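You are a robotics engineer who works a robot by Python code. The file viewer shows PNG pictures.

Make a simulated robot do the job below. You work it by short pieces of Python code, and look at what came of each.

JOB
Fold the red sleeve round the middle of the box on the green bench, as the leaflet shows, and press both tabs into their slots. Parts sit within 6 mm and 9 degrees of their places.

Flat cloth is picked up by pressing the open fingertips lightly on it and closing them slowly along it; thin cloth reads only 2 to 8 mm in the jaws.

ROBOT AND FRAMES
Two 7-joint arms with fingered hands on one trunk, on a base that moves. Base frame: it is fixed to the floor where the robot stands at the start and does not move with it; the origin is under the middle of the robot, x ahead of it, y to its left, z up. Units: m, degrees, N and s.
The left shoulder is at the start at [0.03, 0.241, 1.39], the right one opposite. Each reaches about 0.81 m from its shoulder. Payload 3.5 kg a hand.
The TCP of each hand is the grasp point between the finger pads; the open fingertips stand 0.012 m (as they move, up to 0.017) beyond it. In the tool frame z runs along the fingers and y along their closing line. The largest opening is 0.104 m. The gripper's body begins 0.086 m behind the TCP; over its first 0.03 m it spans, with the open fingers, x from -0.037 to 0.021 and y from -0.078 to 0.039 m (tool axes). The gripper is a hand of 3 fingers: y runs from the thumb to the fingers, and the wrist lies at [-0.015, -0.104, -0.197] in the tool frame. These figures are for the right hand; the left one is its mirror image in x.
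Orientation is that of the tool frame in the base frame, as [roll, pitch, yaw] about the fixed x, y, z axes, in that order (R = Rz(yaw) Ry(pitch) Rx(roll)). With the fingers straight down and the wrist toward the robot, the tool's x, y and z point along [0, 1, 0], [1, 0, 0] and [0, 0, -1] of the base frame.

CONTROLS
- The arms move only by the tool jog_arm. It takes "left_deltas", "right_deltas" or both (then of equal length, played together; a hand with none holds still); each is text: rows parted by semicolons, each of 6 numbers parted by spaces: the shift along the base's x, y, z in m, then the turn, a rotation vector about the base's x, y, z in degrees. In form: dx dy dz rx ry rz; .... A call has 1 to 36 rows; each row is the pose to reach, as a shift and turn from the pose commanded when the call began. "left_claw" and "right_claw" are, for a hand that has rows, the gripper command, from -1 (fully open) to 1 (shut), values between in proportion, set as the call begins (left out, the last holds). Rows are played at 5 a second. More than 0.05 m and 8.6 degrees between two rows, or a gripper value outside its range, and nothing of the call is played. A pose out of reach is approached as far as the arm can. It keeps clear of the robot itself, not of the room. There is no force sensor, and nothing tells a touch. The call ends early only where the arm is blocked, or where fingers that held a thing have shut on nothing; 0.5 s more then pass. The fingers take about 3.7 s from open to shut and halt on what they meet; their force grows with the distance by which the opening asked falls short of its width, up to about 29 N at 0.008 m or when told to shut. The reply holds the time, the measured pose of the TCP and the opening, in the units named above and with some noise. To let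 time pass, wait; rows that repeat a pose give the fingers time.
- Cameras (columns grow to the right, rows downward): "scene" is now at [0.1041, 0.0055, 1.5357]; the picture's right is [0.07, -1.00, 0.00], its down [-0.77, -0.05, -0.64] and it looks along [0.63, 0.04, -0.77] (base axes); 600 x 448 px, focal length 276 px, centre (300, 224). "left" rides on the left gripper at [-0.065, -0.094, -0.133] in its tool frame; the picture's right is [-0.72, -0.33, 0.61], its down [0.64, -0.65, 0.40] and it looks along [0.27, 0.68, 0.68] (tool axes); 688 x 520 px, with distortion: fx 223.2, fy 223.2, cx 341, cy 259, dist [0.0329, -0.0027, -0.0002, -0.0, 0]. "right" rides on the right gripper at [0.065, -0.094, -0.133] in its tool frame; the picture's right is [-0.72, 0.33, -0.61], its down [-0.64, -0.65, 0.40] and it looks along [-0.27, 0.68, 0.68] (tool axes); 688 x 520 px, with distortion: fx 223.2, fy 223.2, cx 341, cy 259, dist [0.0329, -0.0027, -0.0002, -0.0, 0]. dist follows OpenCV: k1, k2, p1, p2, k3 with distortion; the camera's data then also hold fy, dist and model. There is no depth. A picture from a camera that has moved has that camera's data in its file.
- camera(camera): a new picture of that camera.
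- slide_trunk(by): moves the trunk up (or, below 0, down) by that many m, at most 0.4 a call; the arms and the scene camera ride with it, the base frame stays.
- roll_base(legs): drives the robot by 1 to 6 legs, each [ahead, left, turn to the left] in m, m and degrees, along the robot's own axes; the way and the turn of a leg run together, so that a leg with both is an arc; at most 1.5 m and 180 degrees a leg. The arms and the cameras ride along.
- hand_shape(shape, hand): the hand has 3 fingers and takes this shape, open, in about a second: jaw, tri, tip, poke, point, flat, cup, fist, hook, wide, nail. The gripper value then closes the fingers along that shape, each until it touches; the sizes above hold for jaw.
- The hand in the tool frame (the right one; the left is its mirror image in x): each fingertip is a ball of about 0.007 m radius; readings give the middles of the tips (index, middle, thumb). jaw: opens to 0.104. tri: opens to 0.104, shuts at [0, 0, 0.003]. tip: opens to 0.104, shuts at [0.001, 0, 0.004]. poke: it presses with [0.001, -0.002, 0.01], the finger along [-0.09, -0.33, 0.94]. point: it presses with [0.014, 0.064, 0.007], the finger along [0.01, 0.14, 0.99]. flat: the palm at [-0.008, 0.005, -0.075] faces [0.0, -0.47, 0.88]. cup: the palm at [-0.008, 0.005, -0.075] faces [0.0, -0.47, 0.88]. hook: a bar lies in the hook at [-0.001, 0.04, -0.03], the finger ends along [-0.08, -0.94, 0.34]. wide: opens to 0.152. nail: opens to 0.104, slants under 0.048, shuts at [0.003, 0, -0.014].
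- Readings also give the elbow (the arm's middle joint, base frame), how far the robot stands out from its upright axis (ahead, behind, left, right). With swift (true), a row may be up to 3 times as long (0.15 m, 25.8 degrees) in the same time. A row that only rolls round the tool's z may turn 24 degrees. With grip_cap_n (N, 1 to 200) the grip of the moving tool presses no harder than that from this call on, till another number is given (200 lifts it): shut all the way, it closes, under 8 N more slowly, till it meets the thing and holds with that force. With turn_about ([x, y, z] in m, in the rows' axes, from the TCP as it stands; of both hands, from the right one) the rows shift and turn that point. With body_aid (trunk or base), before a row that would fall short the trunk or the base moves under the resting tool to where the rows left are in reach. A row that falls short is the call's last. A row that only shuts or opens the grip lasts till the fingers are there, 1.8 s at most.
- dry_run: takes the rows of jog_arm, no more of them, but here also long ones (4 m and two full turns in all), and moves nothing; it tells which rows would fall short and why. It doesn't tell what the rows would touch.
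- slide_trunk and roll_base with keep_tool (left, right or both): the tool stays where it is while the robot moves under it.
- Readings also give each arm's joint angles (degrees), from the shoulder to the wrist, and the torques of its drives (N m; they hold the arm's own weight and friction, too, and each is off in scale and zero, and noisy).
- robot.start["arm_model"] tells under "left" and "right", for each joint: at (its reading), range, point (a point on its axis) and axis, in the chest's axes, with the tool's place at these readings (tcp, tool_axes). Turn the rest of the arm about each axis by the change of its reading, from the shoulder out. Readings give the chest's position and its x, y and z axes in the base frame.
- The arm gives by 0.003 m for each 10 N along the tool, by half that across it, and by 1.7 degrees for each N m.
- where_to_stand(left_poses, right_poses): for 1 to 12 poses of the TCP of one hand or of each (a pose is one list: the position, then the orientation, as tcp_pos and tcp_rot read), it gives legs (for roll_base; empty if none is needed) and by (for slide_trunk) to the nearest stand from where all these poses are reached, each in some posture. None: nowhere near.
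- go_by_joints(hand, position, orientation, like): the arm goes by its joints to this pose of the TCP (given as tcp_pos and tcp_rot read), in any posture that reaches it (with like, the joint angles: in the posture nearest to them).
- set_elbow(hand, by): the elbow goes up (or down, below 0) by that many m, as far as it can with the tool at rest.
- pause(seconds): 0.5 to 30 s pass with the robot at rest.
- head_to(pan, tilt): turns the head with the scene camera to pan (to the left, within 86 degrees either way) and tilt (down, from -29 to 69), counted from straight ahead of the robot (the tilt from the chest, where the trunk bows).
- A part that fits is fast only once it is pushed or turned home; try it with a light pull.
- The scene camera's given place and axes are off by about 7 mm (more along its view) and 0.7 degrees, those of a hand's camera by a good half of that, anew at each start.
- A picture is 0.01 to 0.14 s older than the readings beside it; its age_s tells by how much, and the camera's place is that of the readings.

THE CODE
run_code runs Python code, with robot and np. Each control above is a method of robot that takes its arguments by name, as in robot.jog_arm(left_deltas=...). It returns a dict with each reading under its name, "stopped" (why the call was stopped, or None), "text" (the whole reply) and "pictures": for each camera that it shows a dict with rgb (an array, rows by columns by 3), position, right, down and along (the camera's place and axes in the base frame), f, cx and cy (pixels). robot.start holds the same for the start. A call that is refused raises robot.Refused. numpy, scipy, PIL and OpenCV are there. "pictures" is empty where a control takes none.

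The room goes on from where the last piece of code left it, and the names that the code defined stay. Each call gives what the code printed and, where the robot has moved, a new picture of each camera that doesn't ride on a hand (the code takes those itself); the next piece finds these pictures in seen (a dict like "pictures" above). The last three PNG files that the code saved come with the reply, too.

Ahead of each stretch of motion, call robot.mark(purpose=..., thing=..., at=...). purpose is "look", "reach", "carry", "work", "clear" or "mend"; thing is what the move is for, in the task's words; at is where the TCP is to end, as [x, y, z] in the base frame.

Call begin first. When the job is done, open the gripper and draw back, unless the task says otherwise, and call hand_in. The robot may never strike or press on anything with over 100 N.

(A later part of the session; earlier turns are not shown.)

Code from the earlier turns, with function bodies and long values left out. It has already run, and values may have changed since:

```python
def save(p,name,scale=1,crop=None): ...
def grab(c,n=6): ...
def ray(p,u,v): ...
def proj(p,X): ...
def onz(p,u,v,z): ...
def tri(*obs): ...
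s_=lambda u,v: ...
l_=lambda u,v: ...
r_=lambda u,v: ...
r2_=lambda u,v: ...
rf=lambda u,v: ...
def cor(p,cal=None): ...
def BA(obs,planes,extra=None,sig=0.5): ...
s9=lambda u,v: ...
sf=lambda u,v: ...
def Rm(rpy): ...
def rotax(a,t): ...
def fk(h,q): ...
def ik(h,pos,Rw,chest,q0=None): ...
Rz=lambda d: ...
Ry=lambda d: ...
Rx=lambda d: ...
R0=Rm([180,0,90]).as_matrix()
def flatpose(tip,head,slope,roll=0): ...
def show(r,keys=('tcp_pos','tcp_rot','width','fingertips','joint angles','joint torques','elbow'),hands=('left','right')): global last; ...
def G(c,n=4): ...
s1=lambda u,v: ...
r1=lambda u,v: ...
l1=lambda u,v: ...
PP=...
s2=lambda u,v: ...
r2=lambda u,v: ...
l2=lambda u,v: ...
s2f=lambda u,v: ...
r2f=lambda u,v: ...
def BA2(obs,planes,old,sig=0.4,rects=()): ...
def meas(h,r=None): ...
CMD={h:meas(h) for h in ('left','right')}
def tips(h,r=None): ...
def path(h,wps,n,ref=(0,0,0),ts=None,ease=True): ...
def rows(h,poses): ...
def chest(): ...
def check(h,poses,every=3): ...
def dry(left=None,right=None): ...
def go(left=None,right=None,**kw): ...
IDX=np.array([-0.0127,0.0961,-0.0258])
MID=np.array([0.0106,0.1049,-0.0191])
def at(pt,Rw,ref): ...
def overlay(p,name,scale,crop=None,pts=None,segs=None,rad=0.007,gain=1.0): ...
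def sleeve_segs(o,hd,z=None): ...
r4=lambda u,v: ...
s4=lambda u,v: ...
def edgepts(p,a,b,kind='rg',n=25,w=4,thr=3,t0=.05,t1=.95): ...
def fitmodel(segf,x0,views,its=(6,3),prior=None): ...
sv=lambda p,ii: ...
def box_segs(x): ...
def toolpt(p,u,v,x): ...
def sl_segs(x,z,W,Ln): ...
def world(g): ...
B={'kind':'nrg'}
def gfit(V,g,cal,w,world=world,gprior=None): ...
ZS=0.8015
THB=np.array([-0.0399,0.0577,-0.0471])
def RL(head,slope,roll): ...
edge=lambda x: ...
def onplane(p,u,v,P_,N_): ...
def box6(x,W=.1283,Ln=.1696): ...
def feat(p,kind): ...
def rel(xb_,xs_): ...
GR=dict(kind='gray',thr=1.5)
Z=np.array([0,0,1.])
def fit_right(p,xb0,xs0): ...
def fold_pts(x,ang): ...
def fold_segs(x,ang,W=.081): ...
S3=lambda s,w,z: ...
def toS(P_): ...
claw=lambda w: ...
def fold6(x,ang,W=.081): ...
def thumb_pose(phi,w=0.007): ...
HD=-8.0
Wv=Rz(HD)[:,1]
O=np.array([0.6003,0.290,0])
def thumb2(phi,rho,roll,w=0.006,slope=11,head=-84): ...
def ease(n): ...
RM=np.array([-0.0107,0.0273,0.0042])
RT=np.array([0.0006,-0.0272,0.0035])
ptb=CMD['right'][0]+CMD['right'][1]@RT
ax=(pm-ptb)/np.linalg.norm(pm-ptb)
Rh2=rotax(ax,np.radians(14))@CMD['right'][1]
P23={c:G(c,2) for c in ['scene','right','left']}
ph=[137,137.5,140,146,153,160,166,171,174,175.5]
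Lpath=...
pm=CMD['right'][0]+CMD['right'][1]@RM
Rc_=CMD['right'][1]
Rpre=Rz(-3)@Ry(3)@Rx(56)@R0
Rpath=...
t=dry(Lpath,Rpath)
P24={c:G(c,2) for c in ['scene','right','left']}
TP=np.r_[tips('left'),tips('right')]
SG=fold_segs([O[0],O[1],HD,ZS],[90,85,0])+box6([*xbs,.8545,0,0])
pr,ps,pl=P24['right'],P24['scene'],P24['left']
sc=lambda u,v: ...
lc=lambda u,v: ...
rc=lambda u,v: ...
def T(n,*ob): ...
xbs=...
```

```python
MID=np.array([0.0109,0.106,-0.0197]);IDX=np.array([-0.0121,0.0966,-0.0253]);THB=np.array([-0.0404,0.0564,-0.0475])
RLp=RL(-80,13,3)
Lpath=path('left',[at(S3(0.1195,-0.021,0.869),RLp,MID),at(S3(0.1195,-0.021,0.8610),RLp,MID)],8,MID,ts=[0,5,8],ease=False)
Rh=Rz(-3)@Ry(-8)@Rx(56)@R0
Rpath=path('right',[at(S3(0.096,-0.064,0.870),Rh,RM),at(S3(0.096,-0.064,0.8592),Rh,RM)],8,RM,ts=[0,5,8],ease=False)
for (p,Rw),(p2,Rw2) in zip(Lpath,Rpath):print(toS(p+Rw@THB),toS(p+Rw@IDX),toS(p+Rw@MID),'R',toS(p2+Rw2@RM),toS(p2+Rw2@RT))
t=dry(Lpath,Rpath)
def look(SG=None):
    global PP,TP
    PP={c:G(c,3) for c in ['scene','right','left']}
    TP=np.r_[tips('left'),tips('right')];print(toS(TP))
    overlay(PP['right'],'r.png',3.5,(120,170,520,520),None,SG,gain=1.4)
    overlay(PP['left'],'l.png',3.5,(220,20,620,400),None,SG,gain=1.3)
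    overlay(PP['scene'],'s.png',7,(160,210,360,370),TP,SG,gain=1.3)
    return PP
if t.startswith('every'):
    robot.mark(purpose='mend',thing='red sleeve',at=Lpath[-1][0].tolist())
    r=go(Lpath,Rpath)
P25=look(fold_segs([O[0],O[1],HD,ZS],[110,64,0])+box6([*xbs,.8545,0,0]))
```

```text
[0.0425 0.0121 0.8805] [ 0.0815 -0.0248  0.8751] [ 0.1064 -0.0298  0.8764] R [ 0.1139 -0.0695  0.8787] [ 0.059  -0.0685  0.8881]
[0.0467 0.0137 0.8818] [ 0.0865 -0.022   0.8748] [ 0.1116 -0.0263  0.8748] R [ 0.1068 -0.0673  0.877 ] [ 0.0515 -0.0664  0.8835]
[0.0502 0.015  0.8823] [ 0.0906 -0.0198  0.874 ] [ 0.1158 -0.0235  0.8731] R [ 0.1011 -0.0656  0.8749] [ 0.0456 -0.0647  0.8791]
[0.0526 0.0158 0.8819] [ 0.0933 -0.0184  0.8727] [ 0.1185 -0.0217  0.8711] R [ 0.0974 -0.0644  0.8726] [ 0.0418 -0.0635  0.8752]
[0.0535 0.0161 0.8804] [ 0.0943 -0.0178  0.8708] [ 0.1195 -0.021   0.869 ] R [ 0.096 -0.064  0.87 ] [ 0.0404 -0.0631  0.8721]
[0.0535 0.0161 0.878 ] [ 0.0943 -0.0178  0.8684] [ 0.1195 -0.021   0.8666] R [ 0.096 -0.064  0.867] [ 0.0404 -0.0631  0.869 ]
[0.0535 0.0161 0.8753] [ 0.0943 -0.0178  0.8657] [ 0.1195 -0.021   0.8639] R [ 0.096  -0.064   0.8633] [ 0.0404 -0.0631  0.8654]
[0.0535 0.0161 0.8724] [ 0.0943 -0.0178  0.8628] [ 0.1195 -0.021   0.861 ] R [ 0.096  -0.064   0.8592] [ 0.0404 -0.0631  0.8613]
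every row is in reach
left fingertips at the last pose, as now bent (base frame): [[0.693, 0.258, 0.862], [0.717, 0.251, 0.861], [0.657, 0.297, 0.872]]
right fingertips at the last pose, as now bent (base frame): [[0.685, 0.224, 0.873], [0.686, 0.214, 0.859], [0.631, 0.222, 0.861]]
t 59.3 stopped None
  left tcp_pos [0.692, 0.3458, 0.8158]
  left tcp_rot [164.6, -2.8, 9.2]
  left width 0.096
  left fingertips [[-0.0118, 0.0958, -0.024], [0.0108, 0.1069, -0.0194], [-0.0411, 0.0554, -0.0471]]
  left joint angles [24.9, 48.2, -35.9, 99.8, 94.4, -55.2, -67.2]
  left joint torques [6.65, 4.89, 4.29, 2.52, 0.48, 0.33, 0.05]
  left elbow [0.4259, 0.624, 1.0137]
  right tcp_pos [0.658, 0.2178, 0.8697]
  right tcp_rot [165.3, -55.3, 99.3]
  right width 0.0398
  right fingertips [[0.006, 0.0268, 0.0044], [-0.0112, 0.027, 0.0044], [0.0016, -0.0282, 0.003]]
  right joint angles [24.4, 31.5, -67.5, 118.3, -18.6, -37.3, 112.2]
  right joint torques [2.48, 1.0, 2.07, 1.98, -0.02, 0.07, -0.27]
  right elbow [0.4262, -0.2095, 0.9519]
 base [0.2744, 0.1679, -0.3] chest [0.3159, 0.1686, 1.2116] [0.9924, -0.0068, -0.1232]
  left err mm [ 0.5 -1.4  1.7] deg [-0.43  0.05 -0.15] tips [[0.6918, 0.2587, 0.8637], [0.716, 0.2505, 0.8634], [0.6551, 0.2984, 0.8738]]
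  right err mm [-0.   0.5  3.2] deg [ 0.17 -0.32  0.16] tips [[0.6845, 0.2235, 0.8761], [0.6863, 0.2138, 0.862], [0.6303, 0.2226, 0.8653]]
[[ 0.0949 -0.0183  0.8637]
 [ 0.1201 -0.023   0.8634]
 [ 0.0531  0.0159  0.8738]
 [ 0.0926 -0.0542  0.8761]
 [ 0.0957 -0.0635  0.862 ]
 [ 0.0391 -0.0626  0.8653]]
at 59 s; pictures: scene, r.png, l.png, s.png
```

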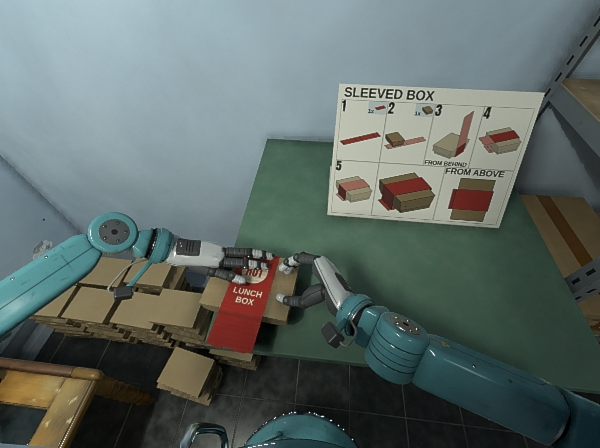

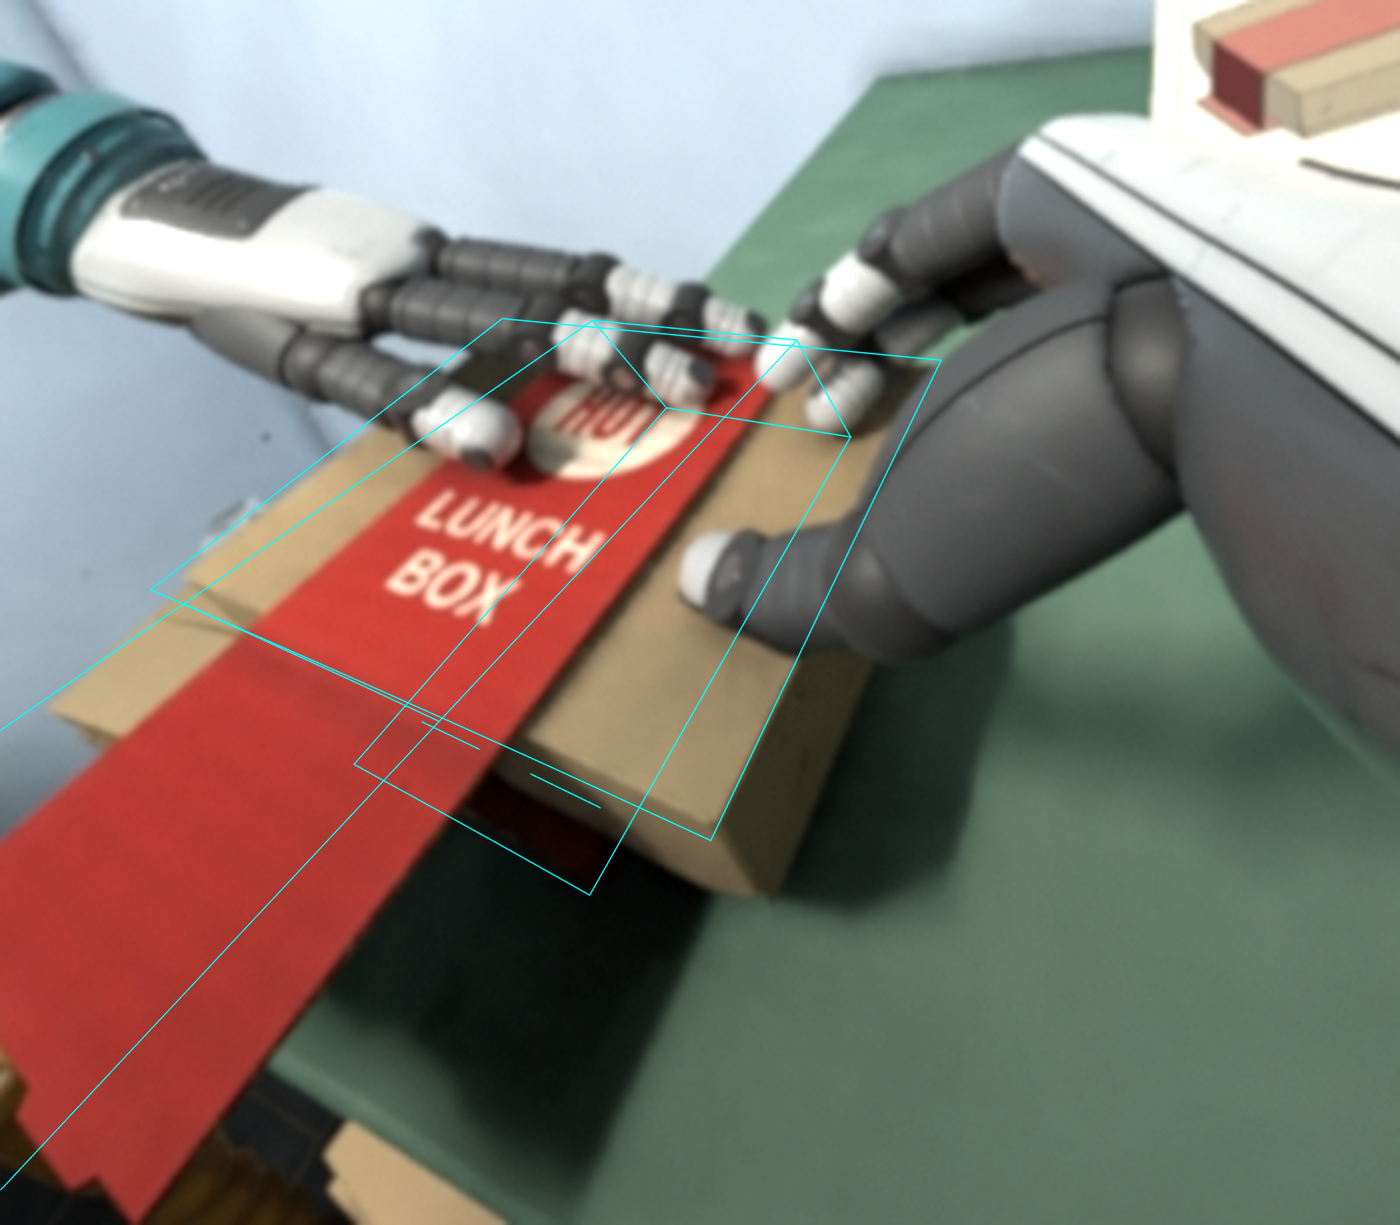

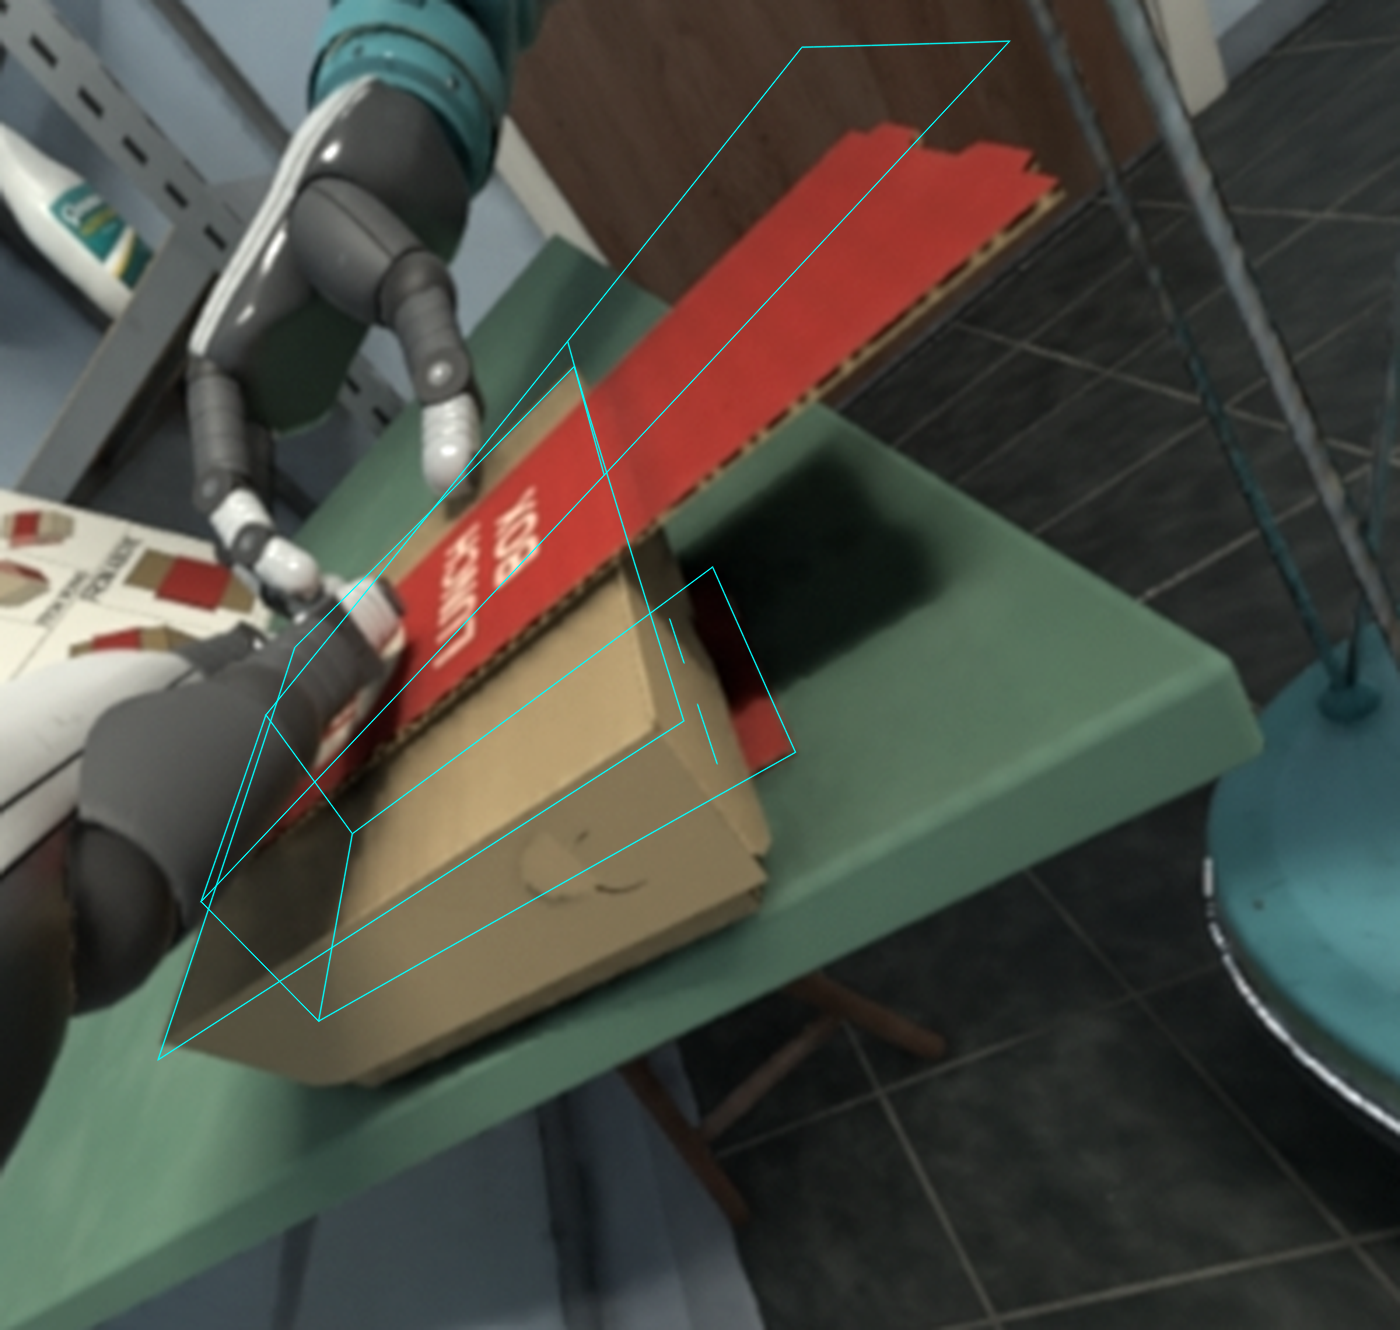

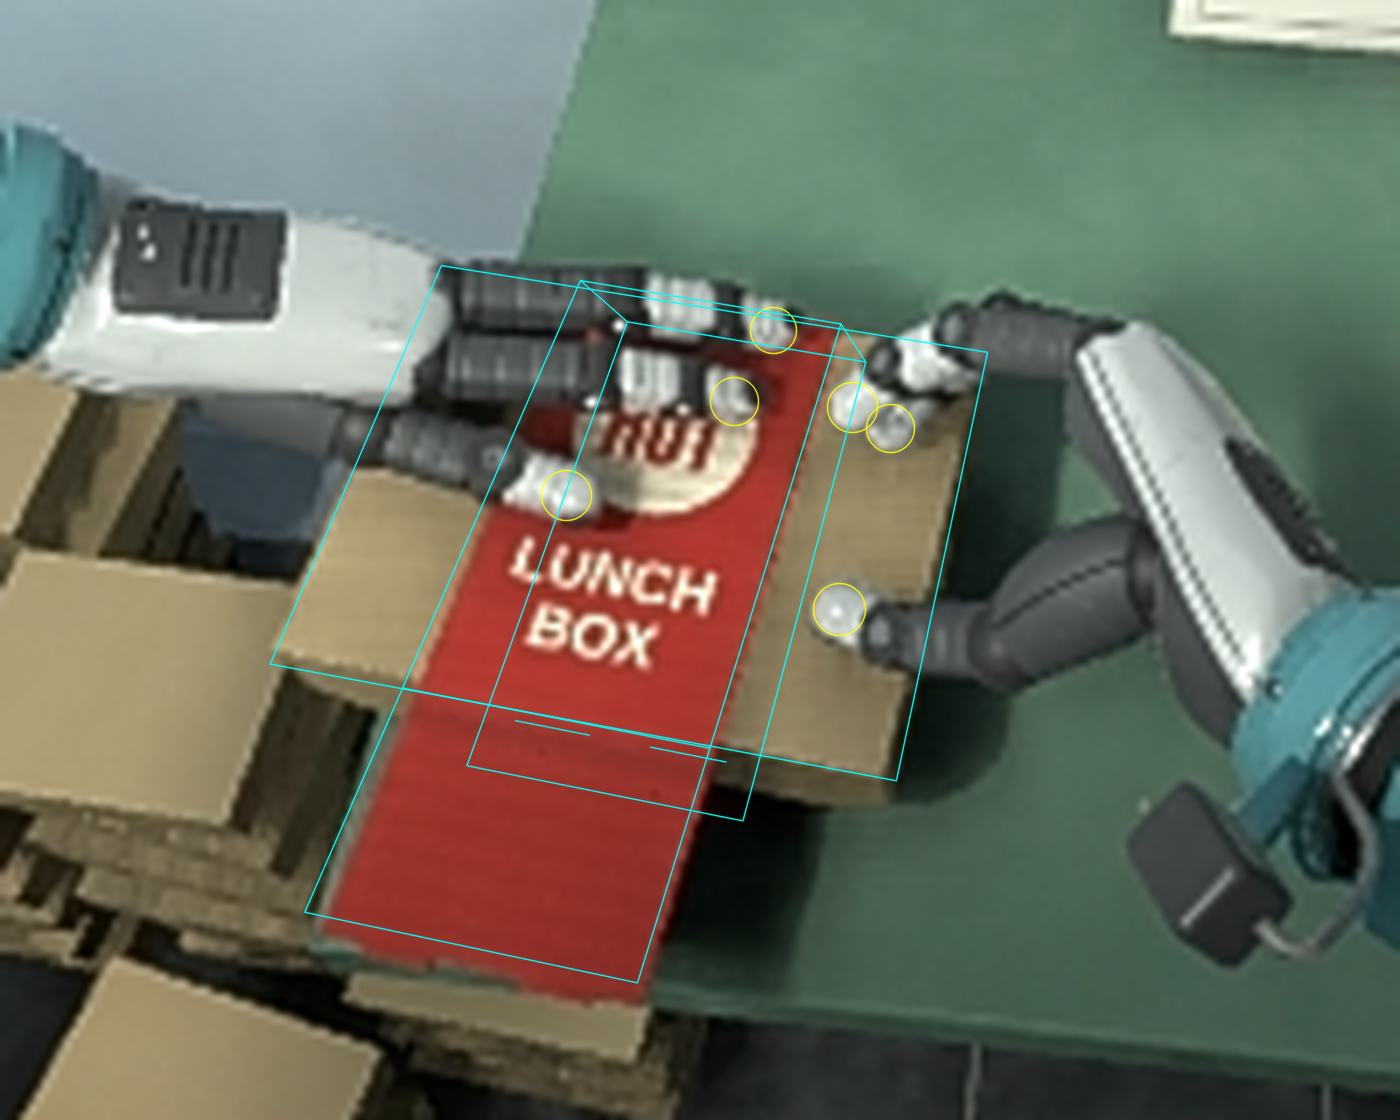

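```python
import inspect
PP=look()
```

```text
[[ 0.0949 -0.0183  0.8637]
 [ 0.1201 -0.023   0.8634]
 [ 0.0531  0.0159  0.8738]
 [ 0.0926 -0.0542  0.8761]
 [ 0.0957 -0.0635  0.862 ]
 [ 0.0391 -0.0626  0.8653]]
at 59 s; pictures: r.png, l.png, s.png
```

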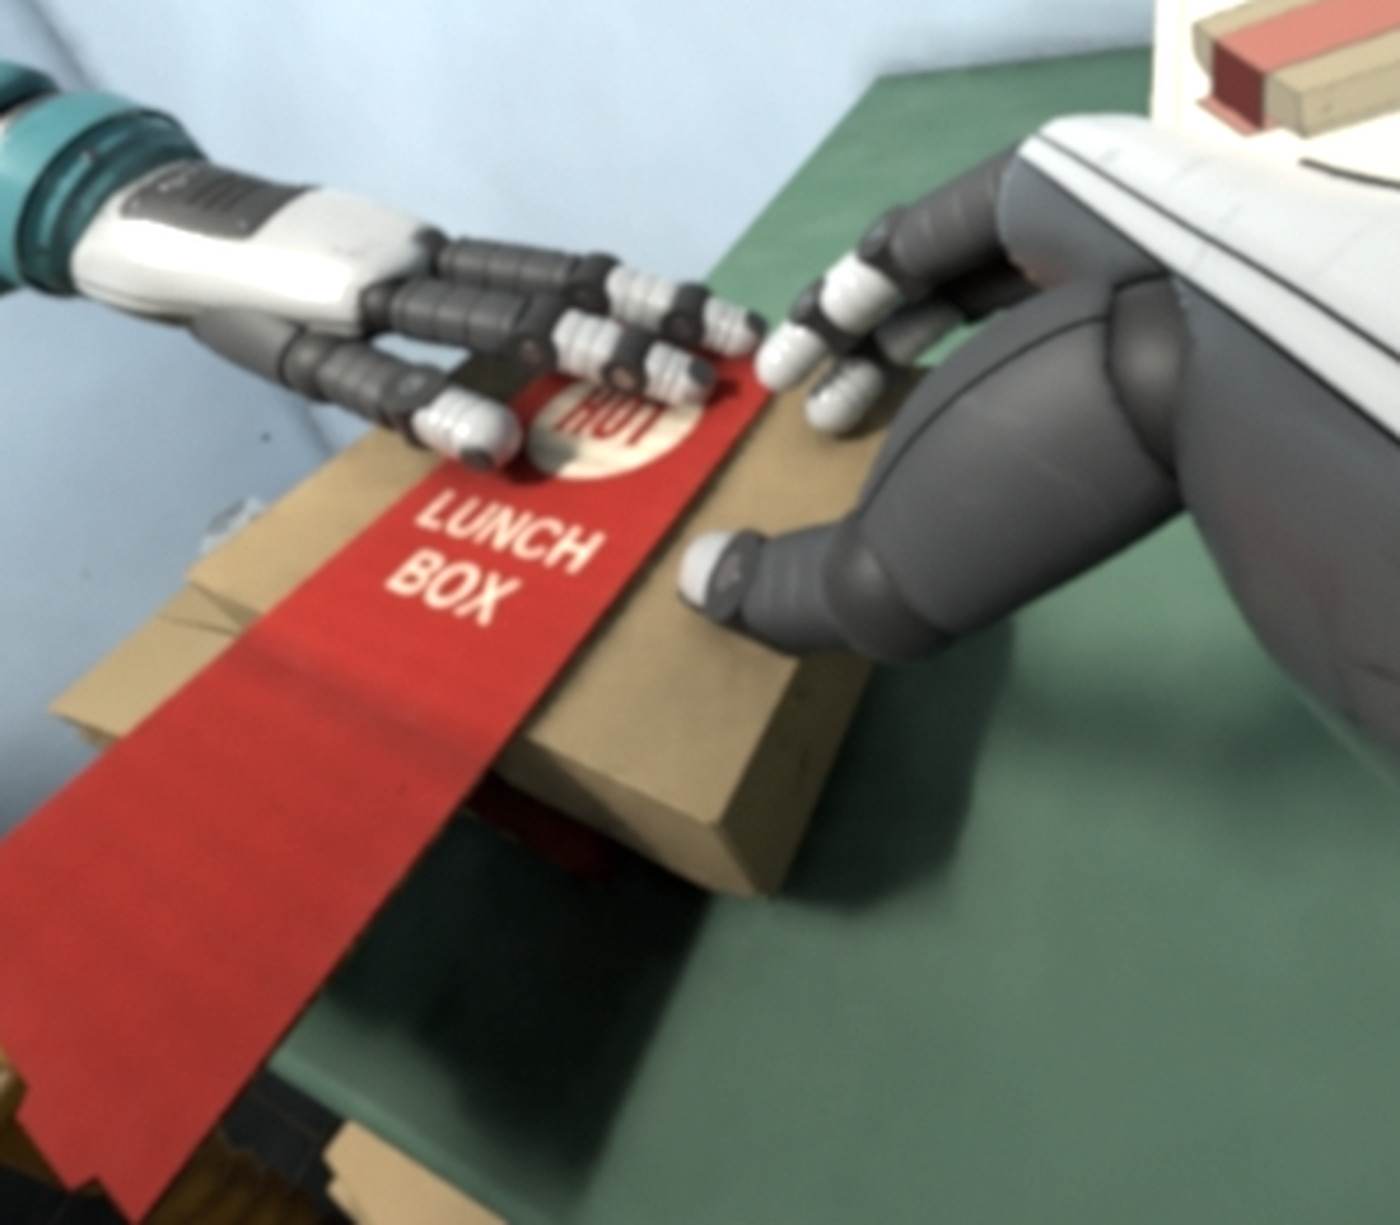

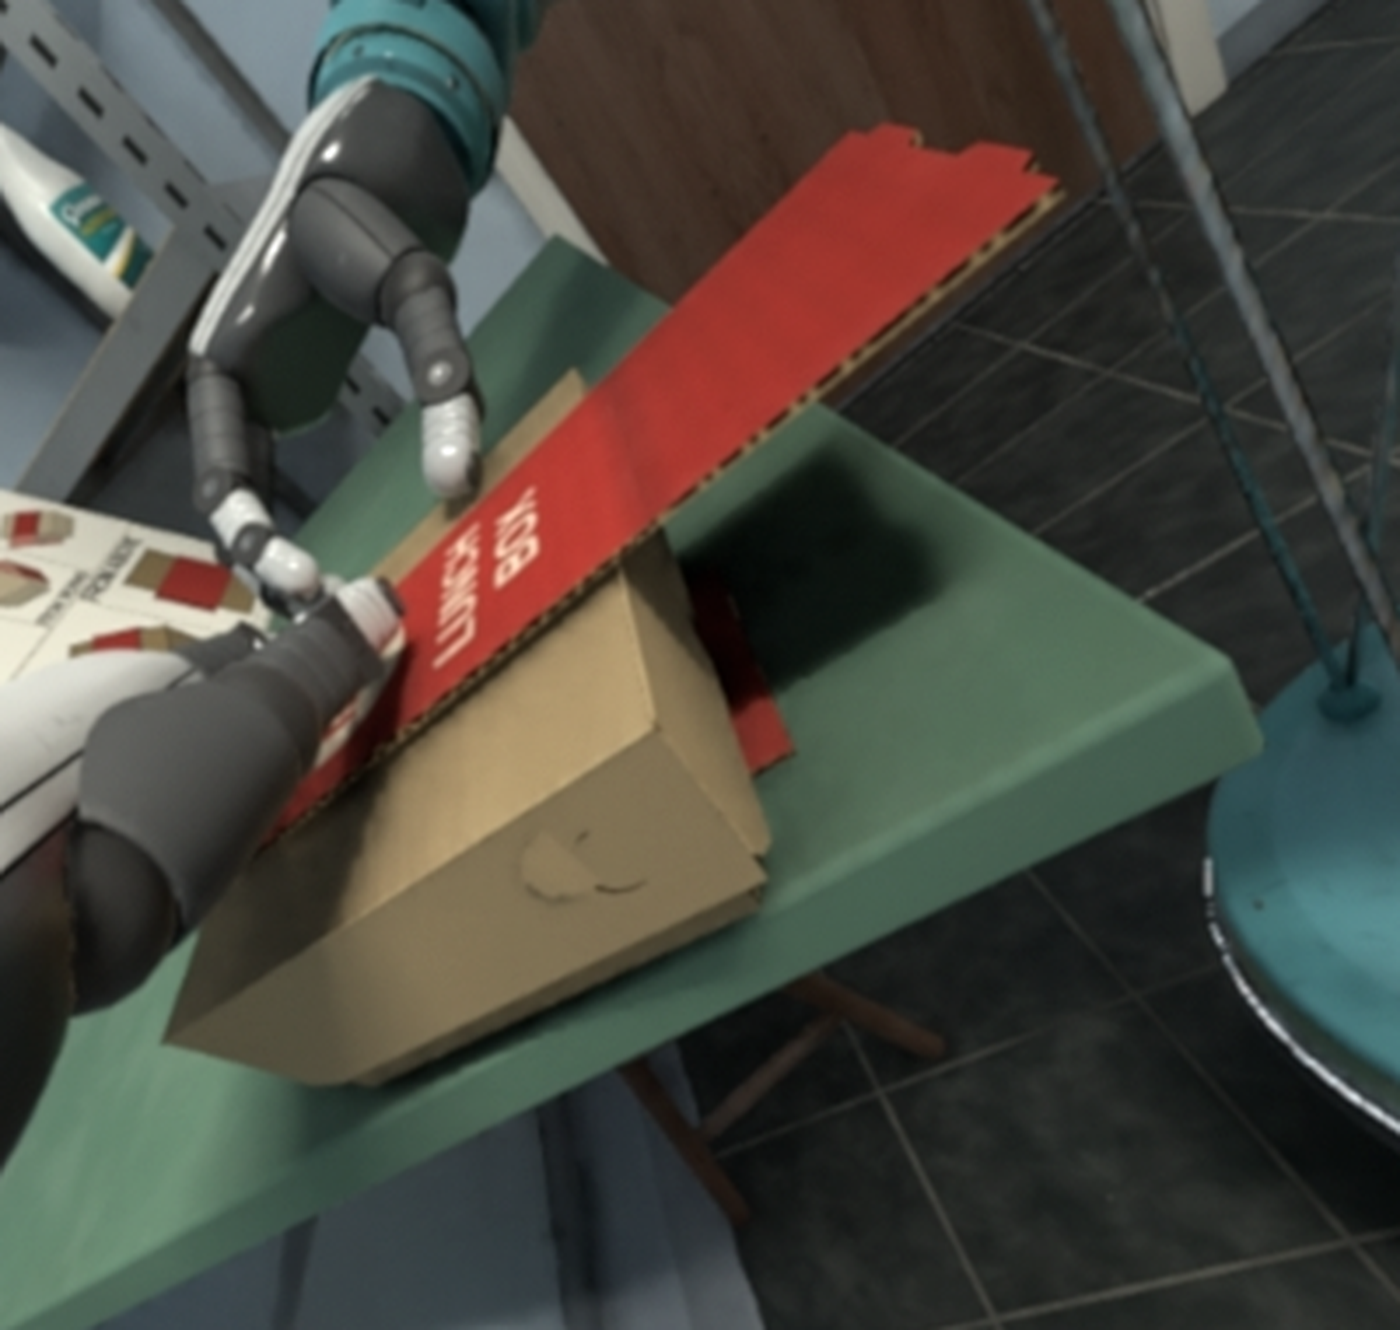

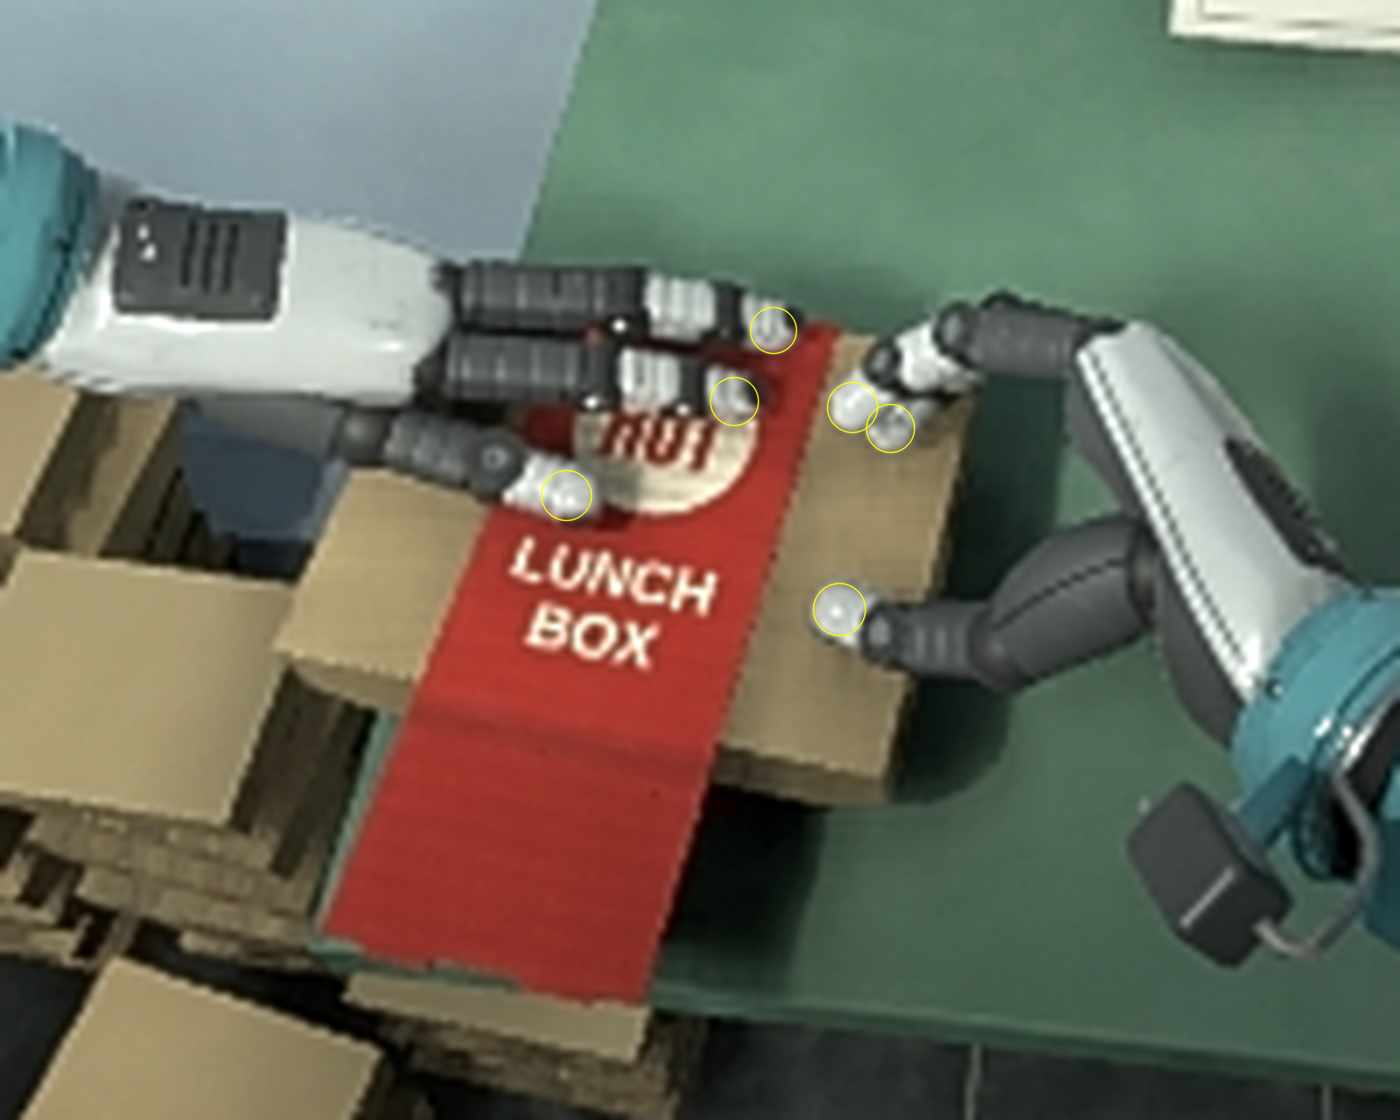

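```python
overlay(PP['right'],'r.png',2.2,None,None,None,gain=1.0)
overlay(PP['scene'],'s.png',2.6,None,None,None,gain=1.0)
overlay(PP['left'],'l.png',2.2,None,None,None,gain=1.2)
print(last['text'])
```

```text
time: 59.3
left_tcp_pos: [0.692, 0.3458, 0.8158]
left_tcp_rot: [164.6, -2.8, 9.2]
left_width: 0.096
left_shape: flat
left_fingertips: [[-0.0118, 0.0958, -0.024], [0.0108, 0.1069, -0.0194], [-0.0411, 0.0554, -0.0471]]
left_joint angles: [24.9, 48.2, -35.9, 99.8, 94.4, -55.2, -67.2]
left_joint torques: [6.65, 4.89, 4.29, 2.52, 0.48, 0.33, 0.05]
left_elbow: [0.4259, 0.624, 1.0137]
right_tcp_pos: [0.658, 0.2178, 0.8697]
right_tcp_rot: [165.3, -55.3, 99.3]
right_width: 0.0398
right_shape: wide
right_fingertips: [[0.006, 0.0268, 0.0044], [-0.0112, 0.027, 0.0044], [0.0016, -0.0282, 0.003]]
right_joint angles: [24.4, 31.5, -67.5, 118.3, -18.6, -37.3, 112.2]
right_joint torques: [2.48, 1.0, 2.07, 1.98, -0.02, 0.07, -0.27]
right_elbow: [0.4262, -0.2095, 0.9519]
left joints allow a turn about the tool's z of: [160.0, -140.0]
right joints allow a turn about the tool's z of: [130.0, -310.0]
trunk travel left (down, up): [-0.305, 0.449]
robot x, y, heading: [0.2744, 0.1679, -0.3]
stands out: [0.455, 0.24, 0.532, 0.444]
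chest position: [0.3159, 0.1686, 1.2116]
chest axes: [[0.9924, -0.0068, -0.1232], [0.0069, 1.0, 0.0001], [0.1232, -0.0009, 0.9924]]
head pan, tilt: [3.8, 50.5]
at 59 s; pictures: r.png, s.png, l.png
```

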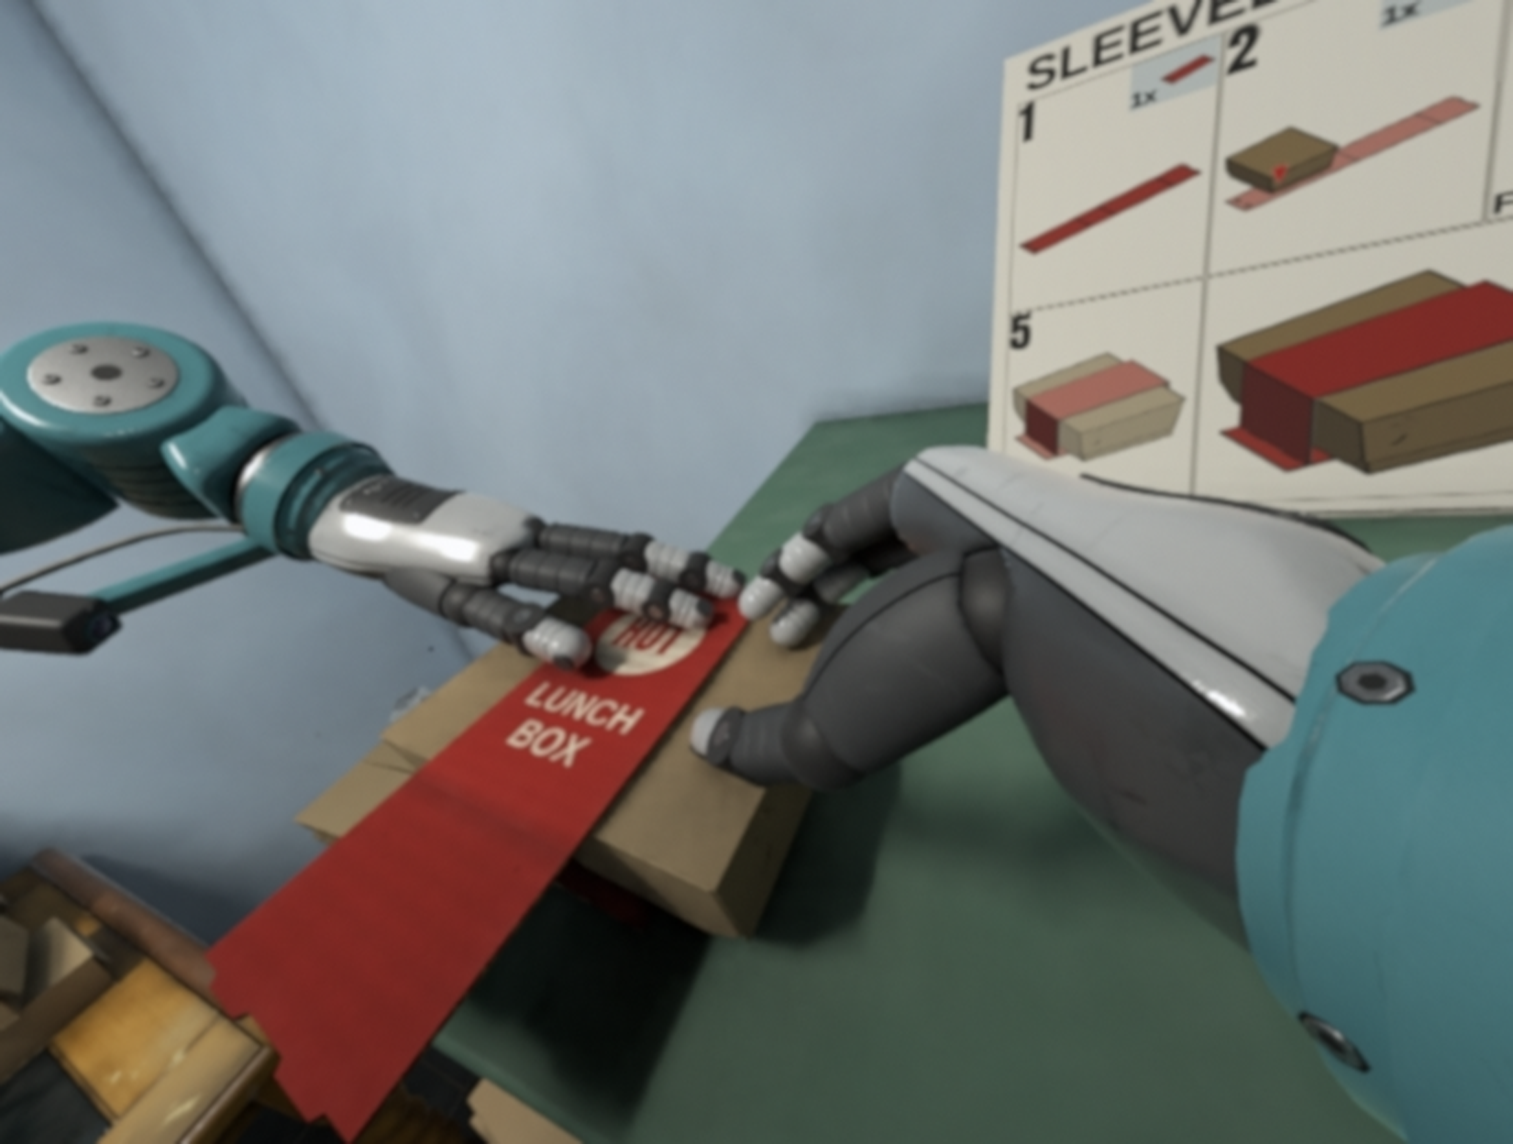

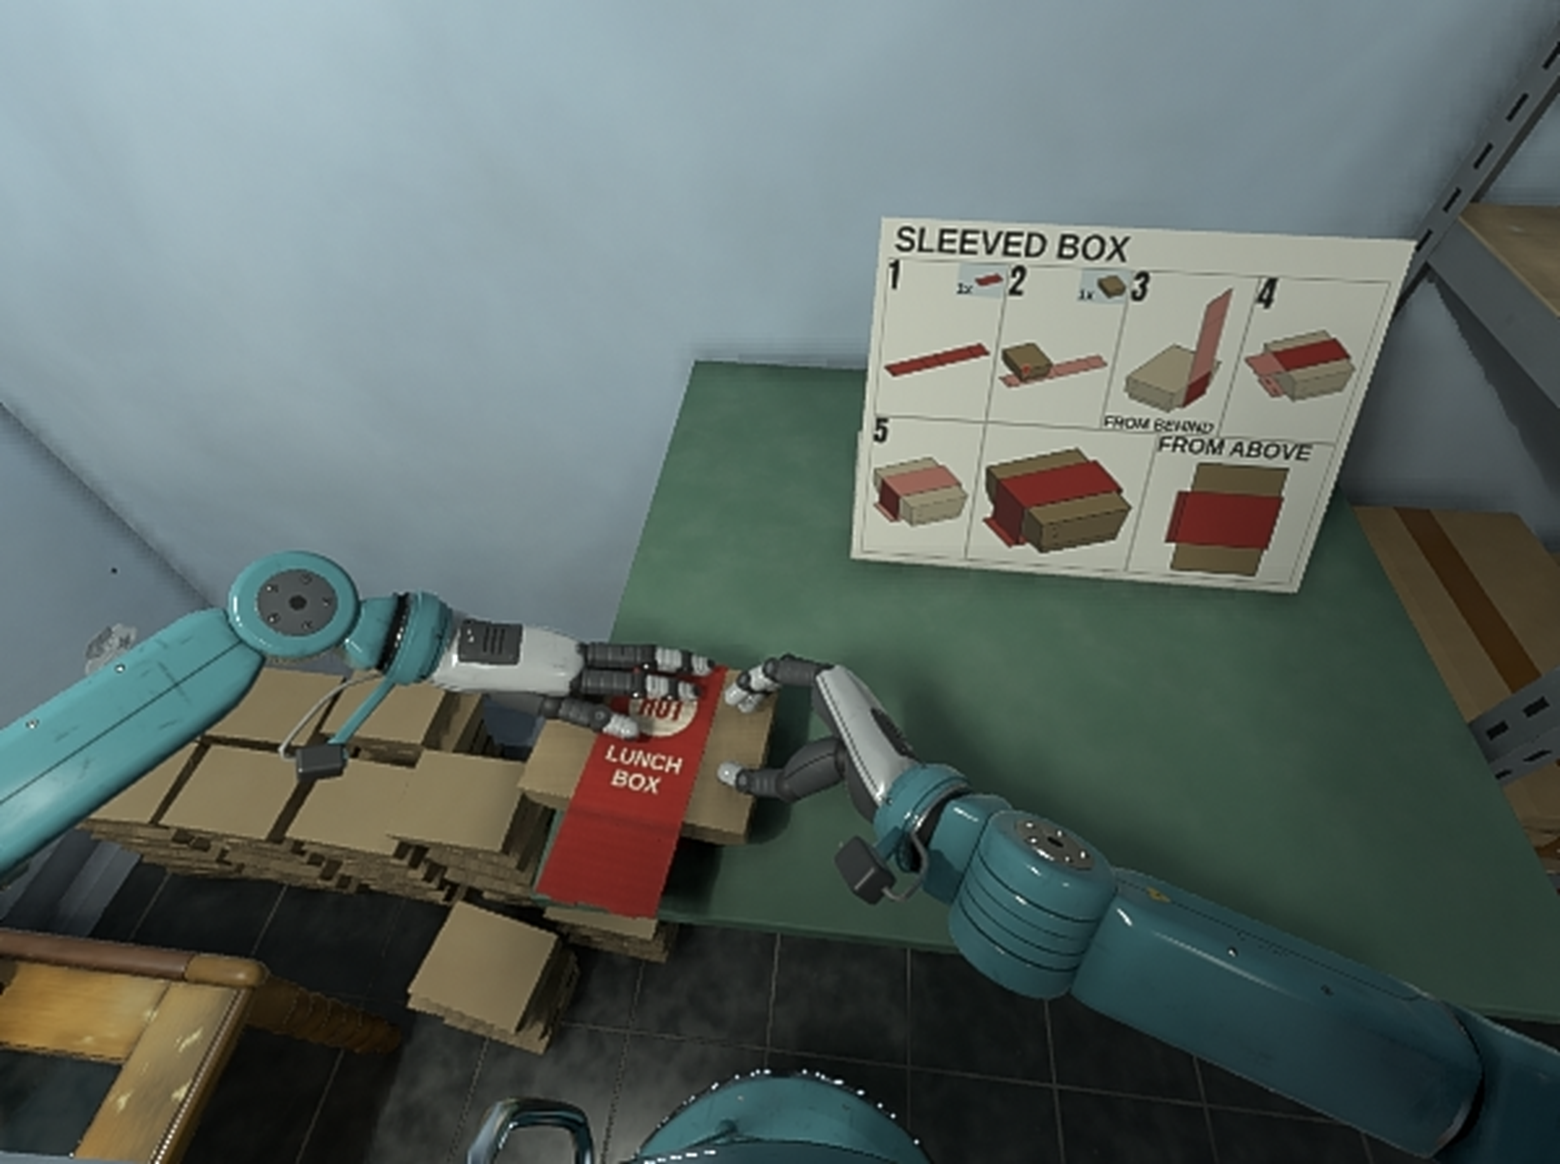

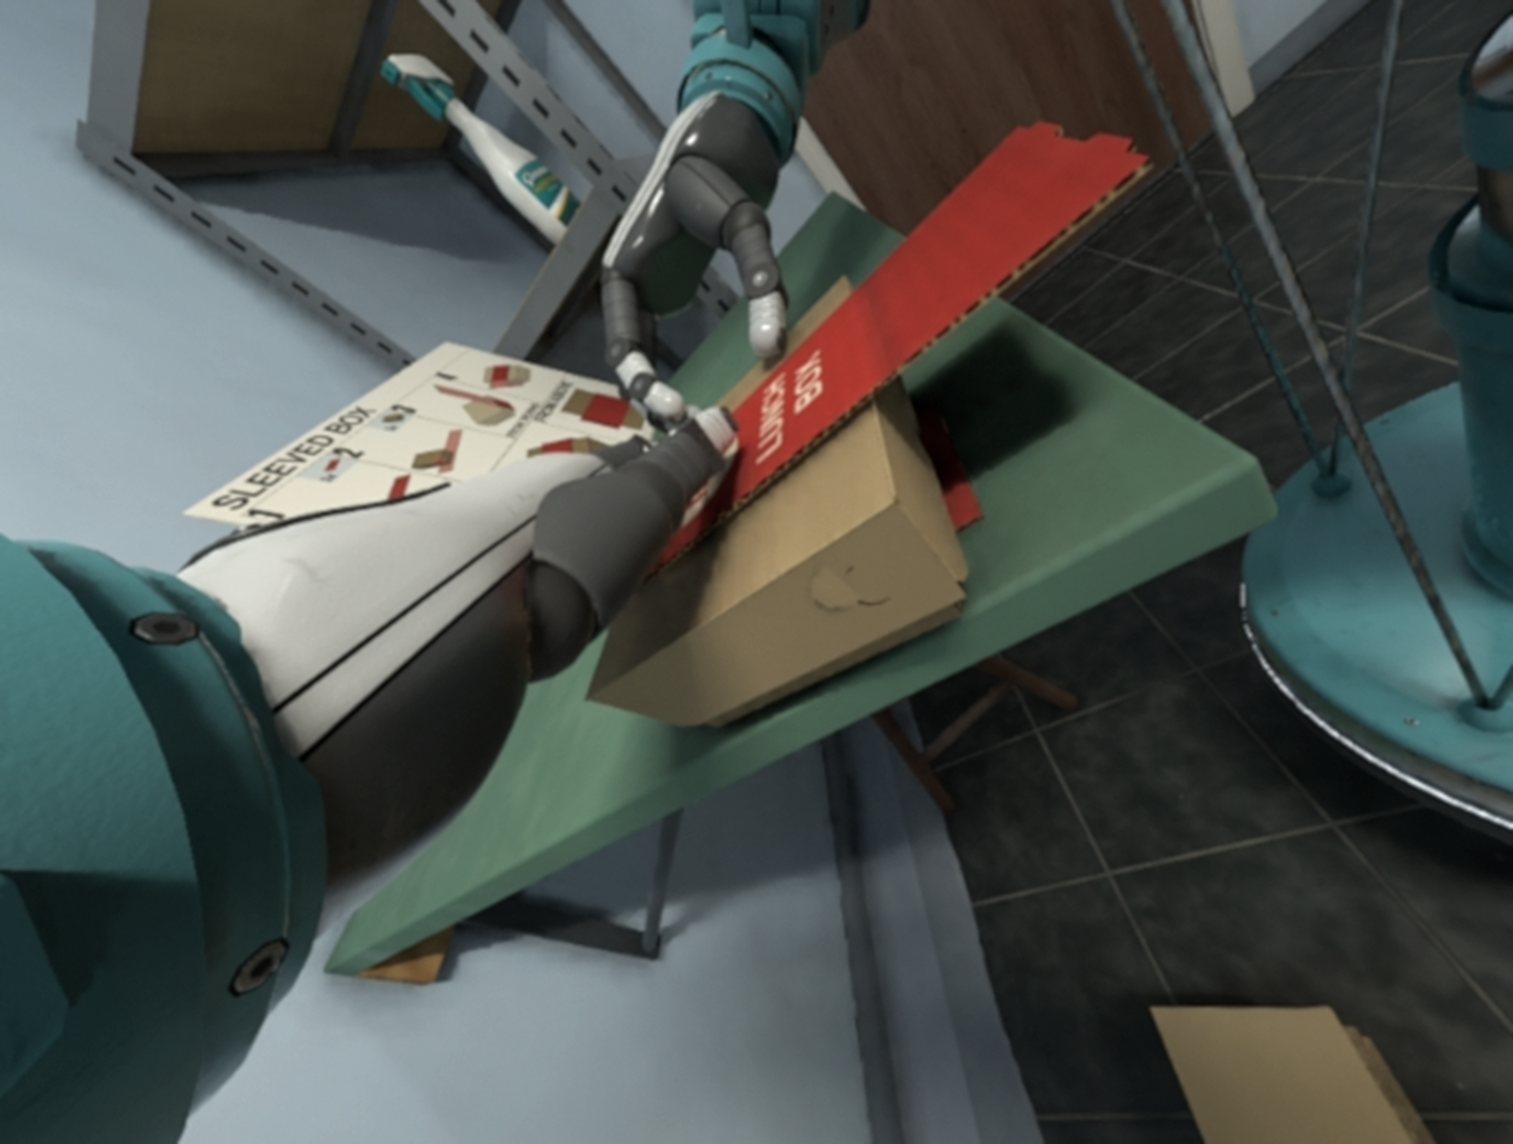

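```python
L=[]
for u in ease(2):
    L.append(at(S3(.1195,-.021,.8610-.0016*u),RL(-80,13,3-2*u),MID))
for u in ease(9):
    th=np.radians(20*(1-u));ds=.0585*(np.sin(np.radians(20))-np.sin(th));dz=.0585*(np.cos(th)-np.cos(np.radians(20)))
    L.append(at(S3(.1195+ds,-.021+.0015*u,.8594+dz),RL(-80,13,1-1*u),MID))
if dry(L).startswith('every'):
    robot.mark(purpose='mend',thing='red sleeve',at=L[-1][0].tolist())
    go(left=L)
    P26=look(fold_segs([O[0],O[1],HD,ZS],[90,90,0]))
```

```text
every row is in reach
left fingertips at the last pose, as now bent (base frame): [[0.713, 0.257, 0.865], [0.737, 0.249, 0.863], [0.676, 0.296, 0.877]]
t 62.0 stopped None
  left tcp_pos [0.7089, 0.3431, 0.817]
  left tcp_rot [164.7, 0.1, 9.7]
  left width 0.0
  left fingertips [[-0.0123, 0.0951, -0.0219], [0.0104, 0.106, -0.0199], [-0.0397, 0.0569, -0.0468]]
  left joint angles [29.1, 45.5, -36.8, 94.9, 95.2, -58.9, -65.7]
  left joint torques [8.1, 4.75, 4.42, 2.56, 0.31, 0.45, 0.1]
  left elbow [0.4471, 0.6119, 1.0108]
 base [0.2744, 0.1679, -0.3] chest [0.3158, 0.1686, 1.2115] [0.9924, -0.0068, -0.1231]
  left err mm [ 0.8 -2.1  0.5] deg [-0.31  0.05 -0.3 ] tips [[0.7113, 0.2563, 0.8632], [0.7356, 0.2493, 0.8641], [0.677, 0.2945, 0.8772]]
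[[ 0.1146 -0.0179  0.8632]
 [ 0.1396 -0.0215  0.8641]
 [ 0.0754  0.0151  0.8772]
 [ 0.0928 -0.0541  0.8763]
 [ 0.0959 -0.0634  0.8621]
 [ 0.0395 -0.0627  0.8641]]
at 62 s; pictures: scene, r.png, l.png, s.png
```

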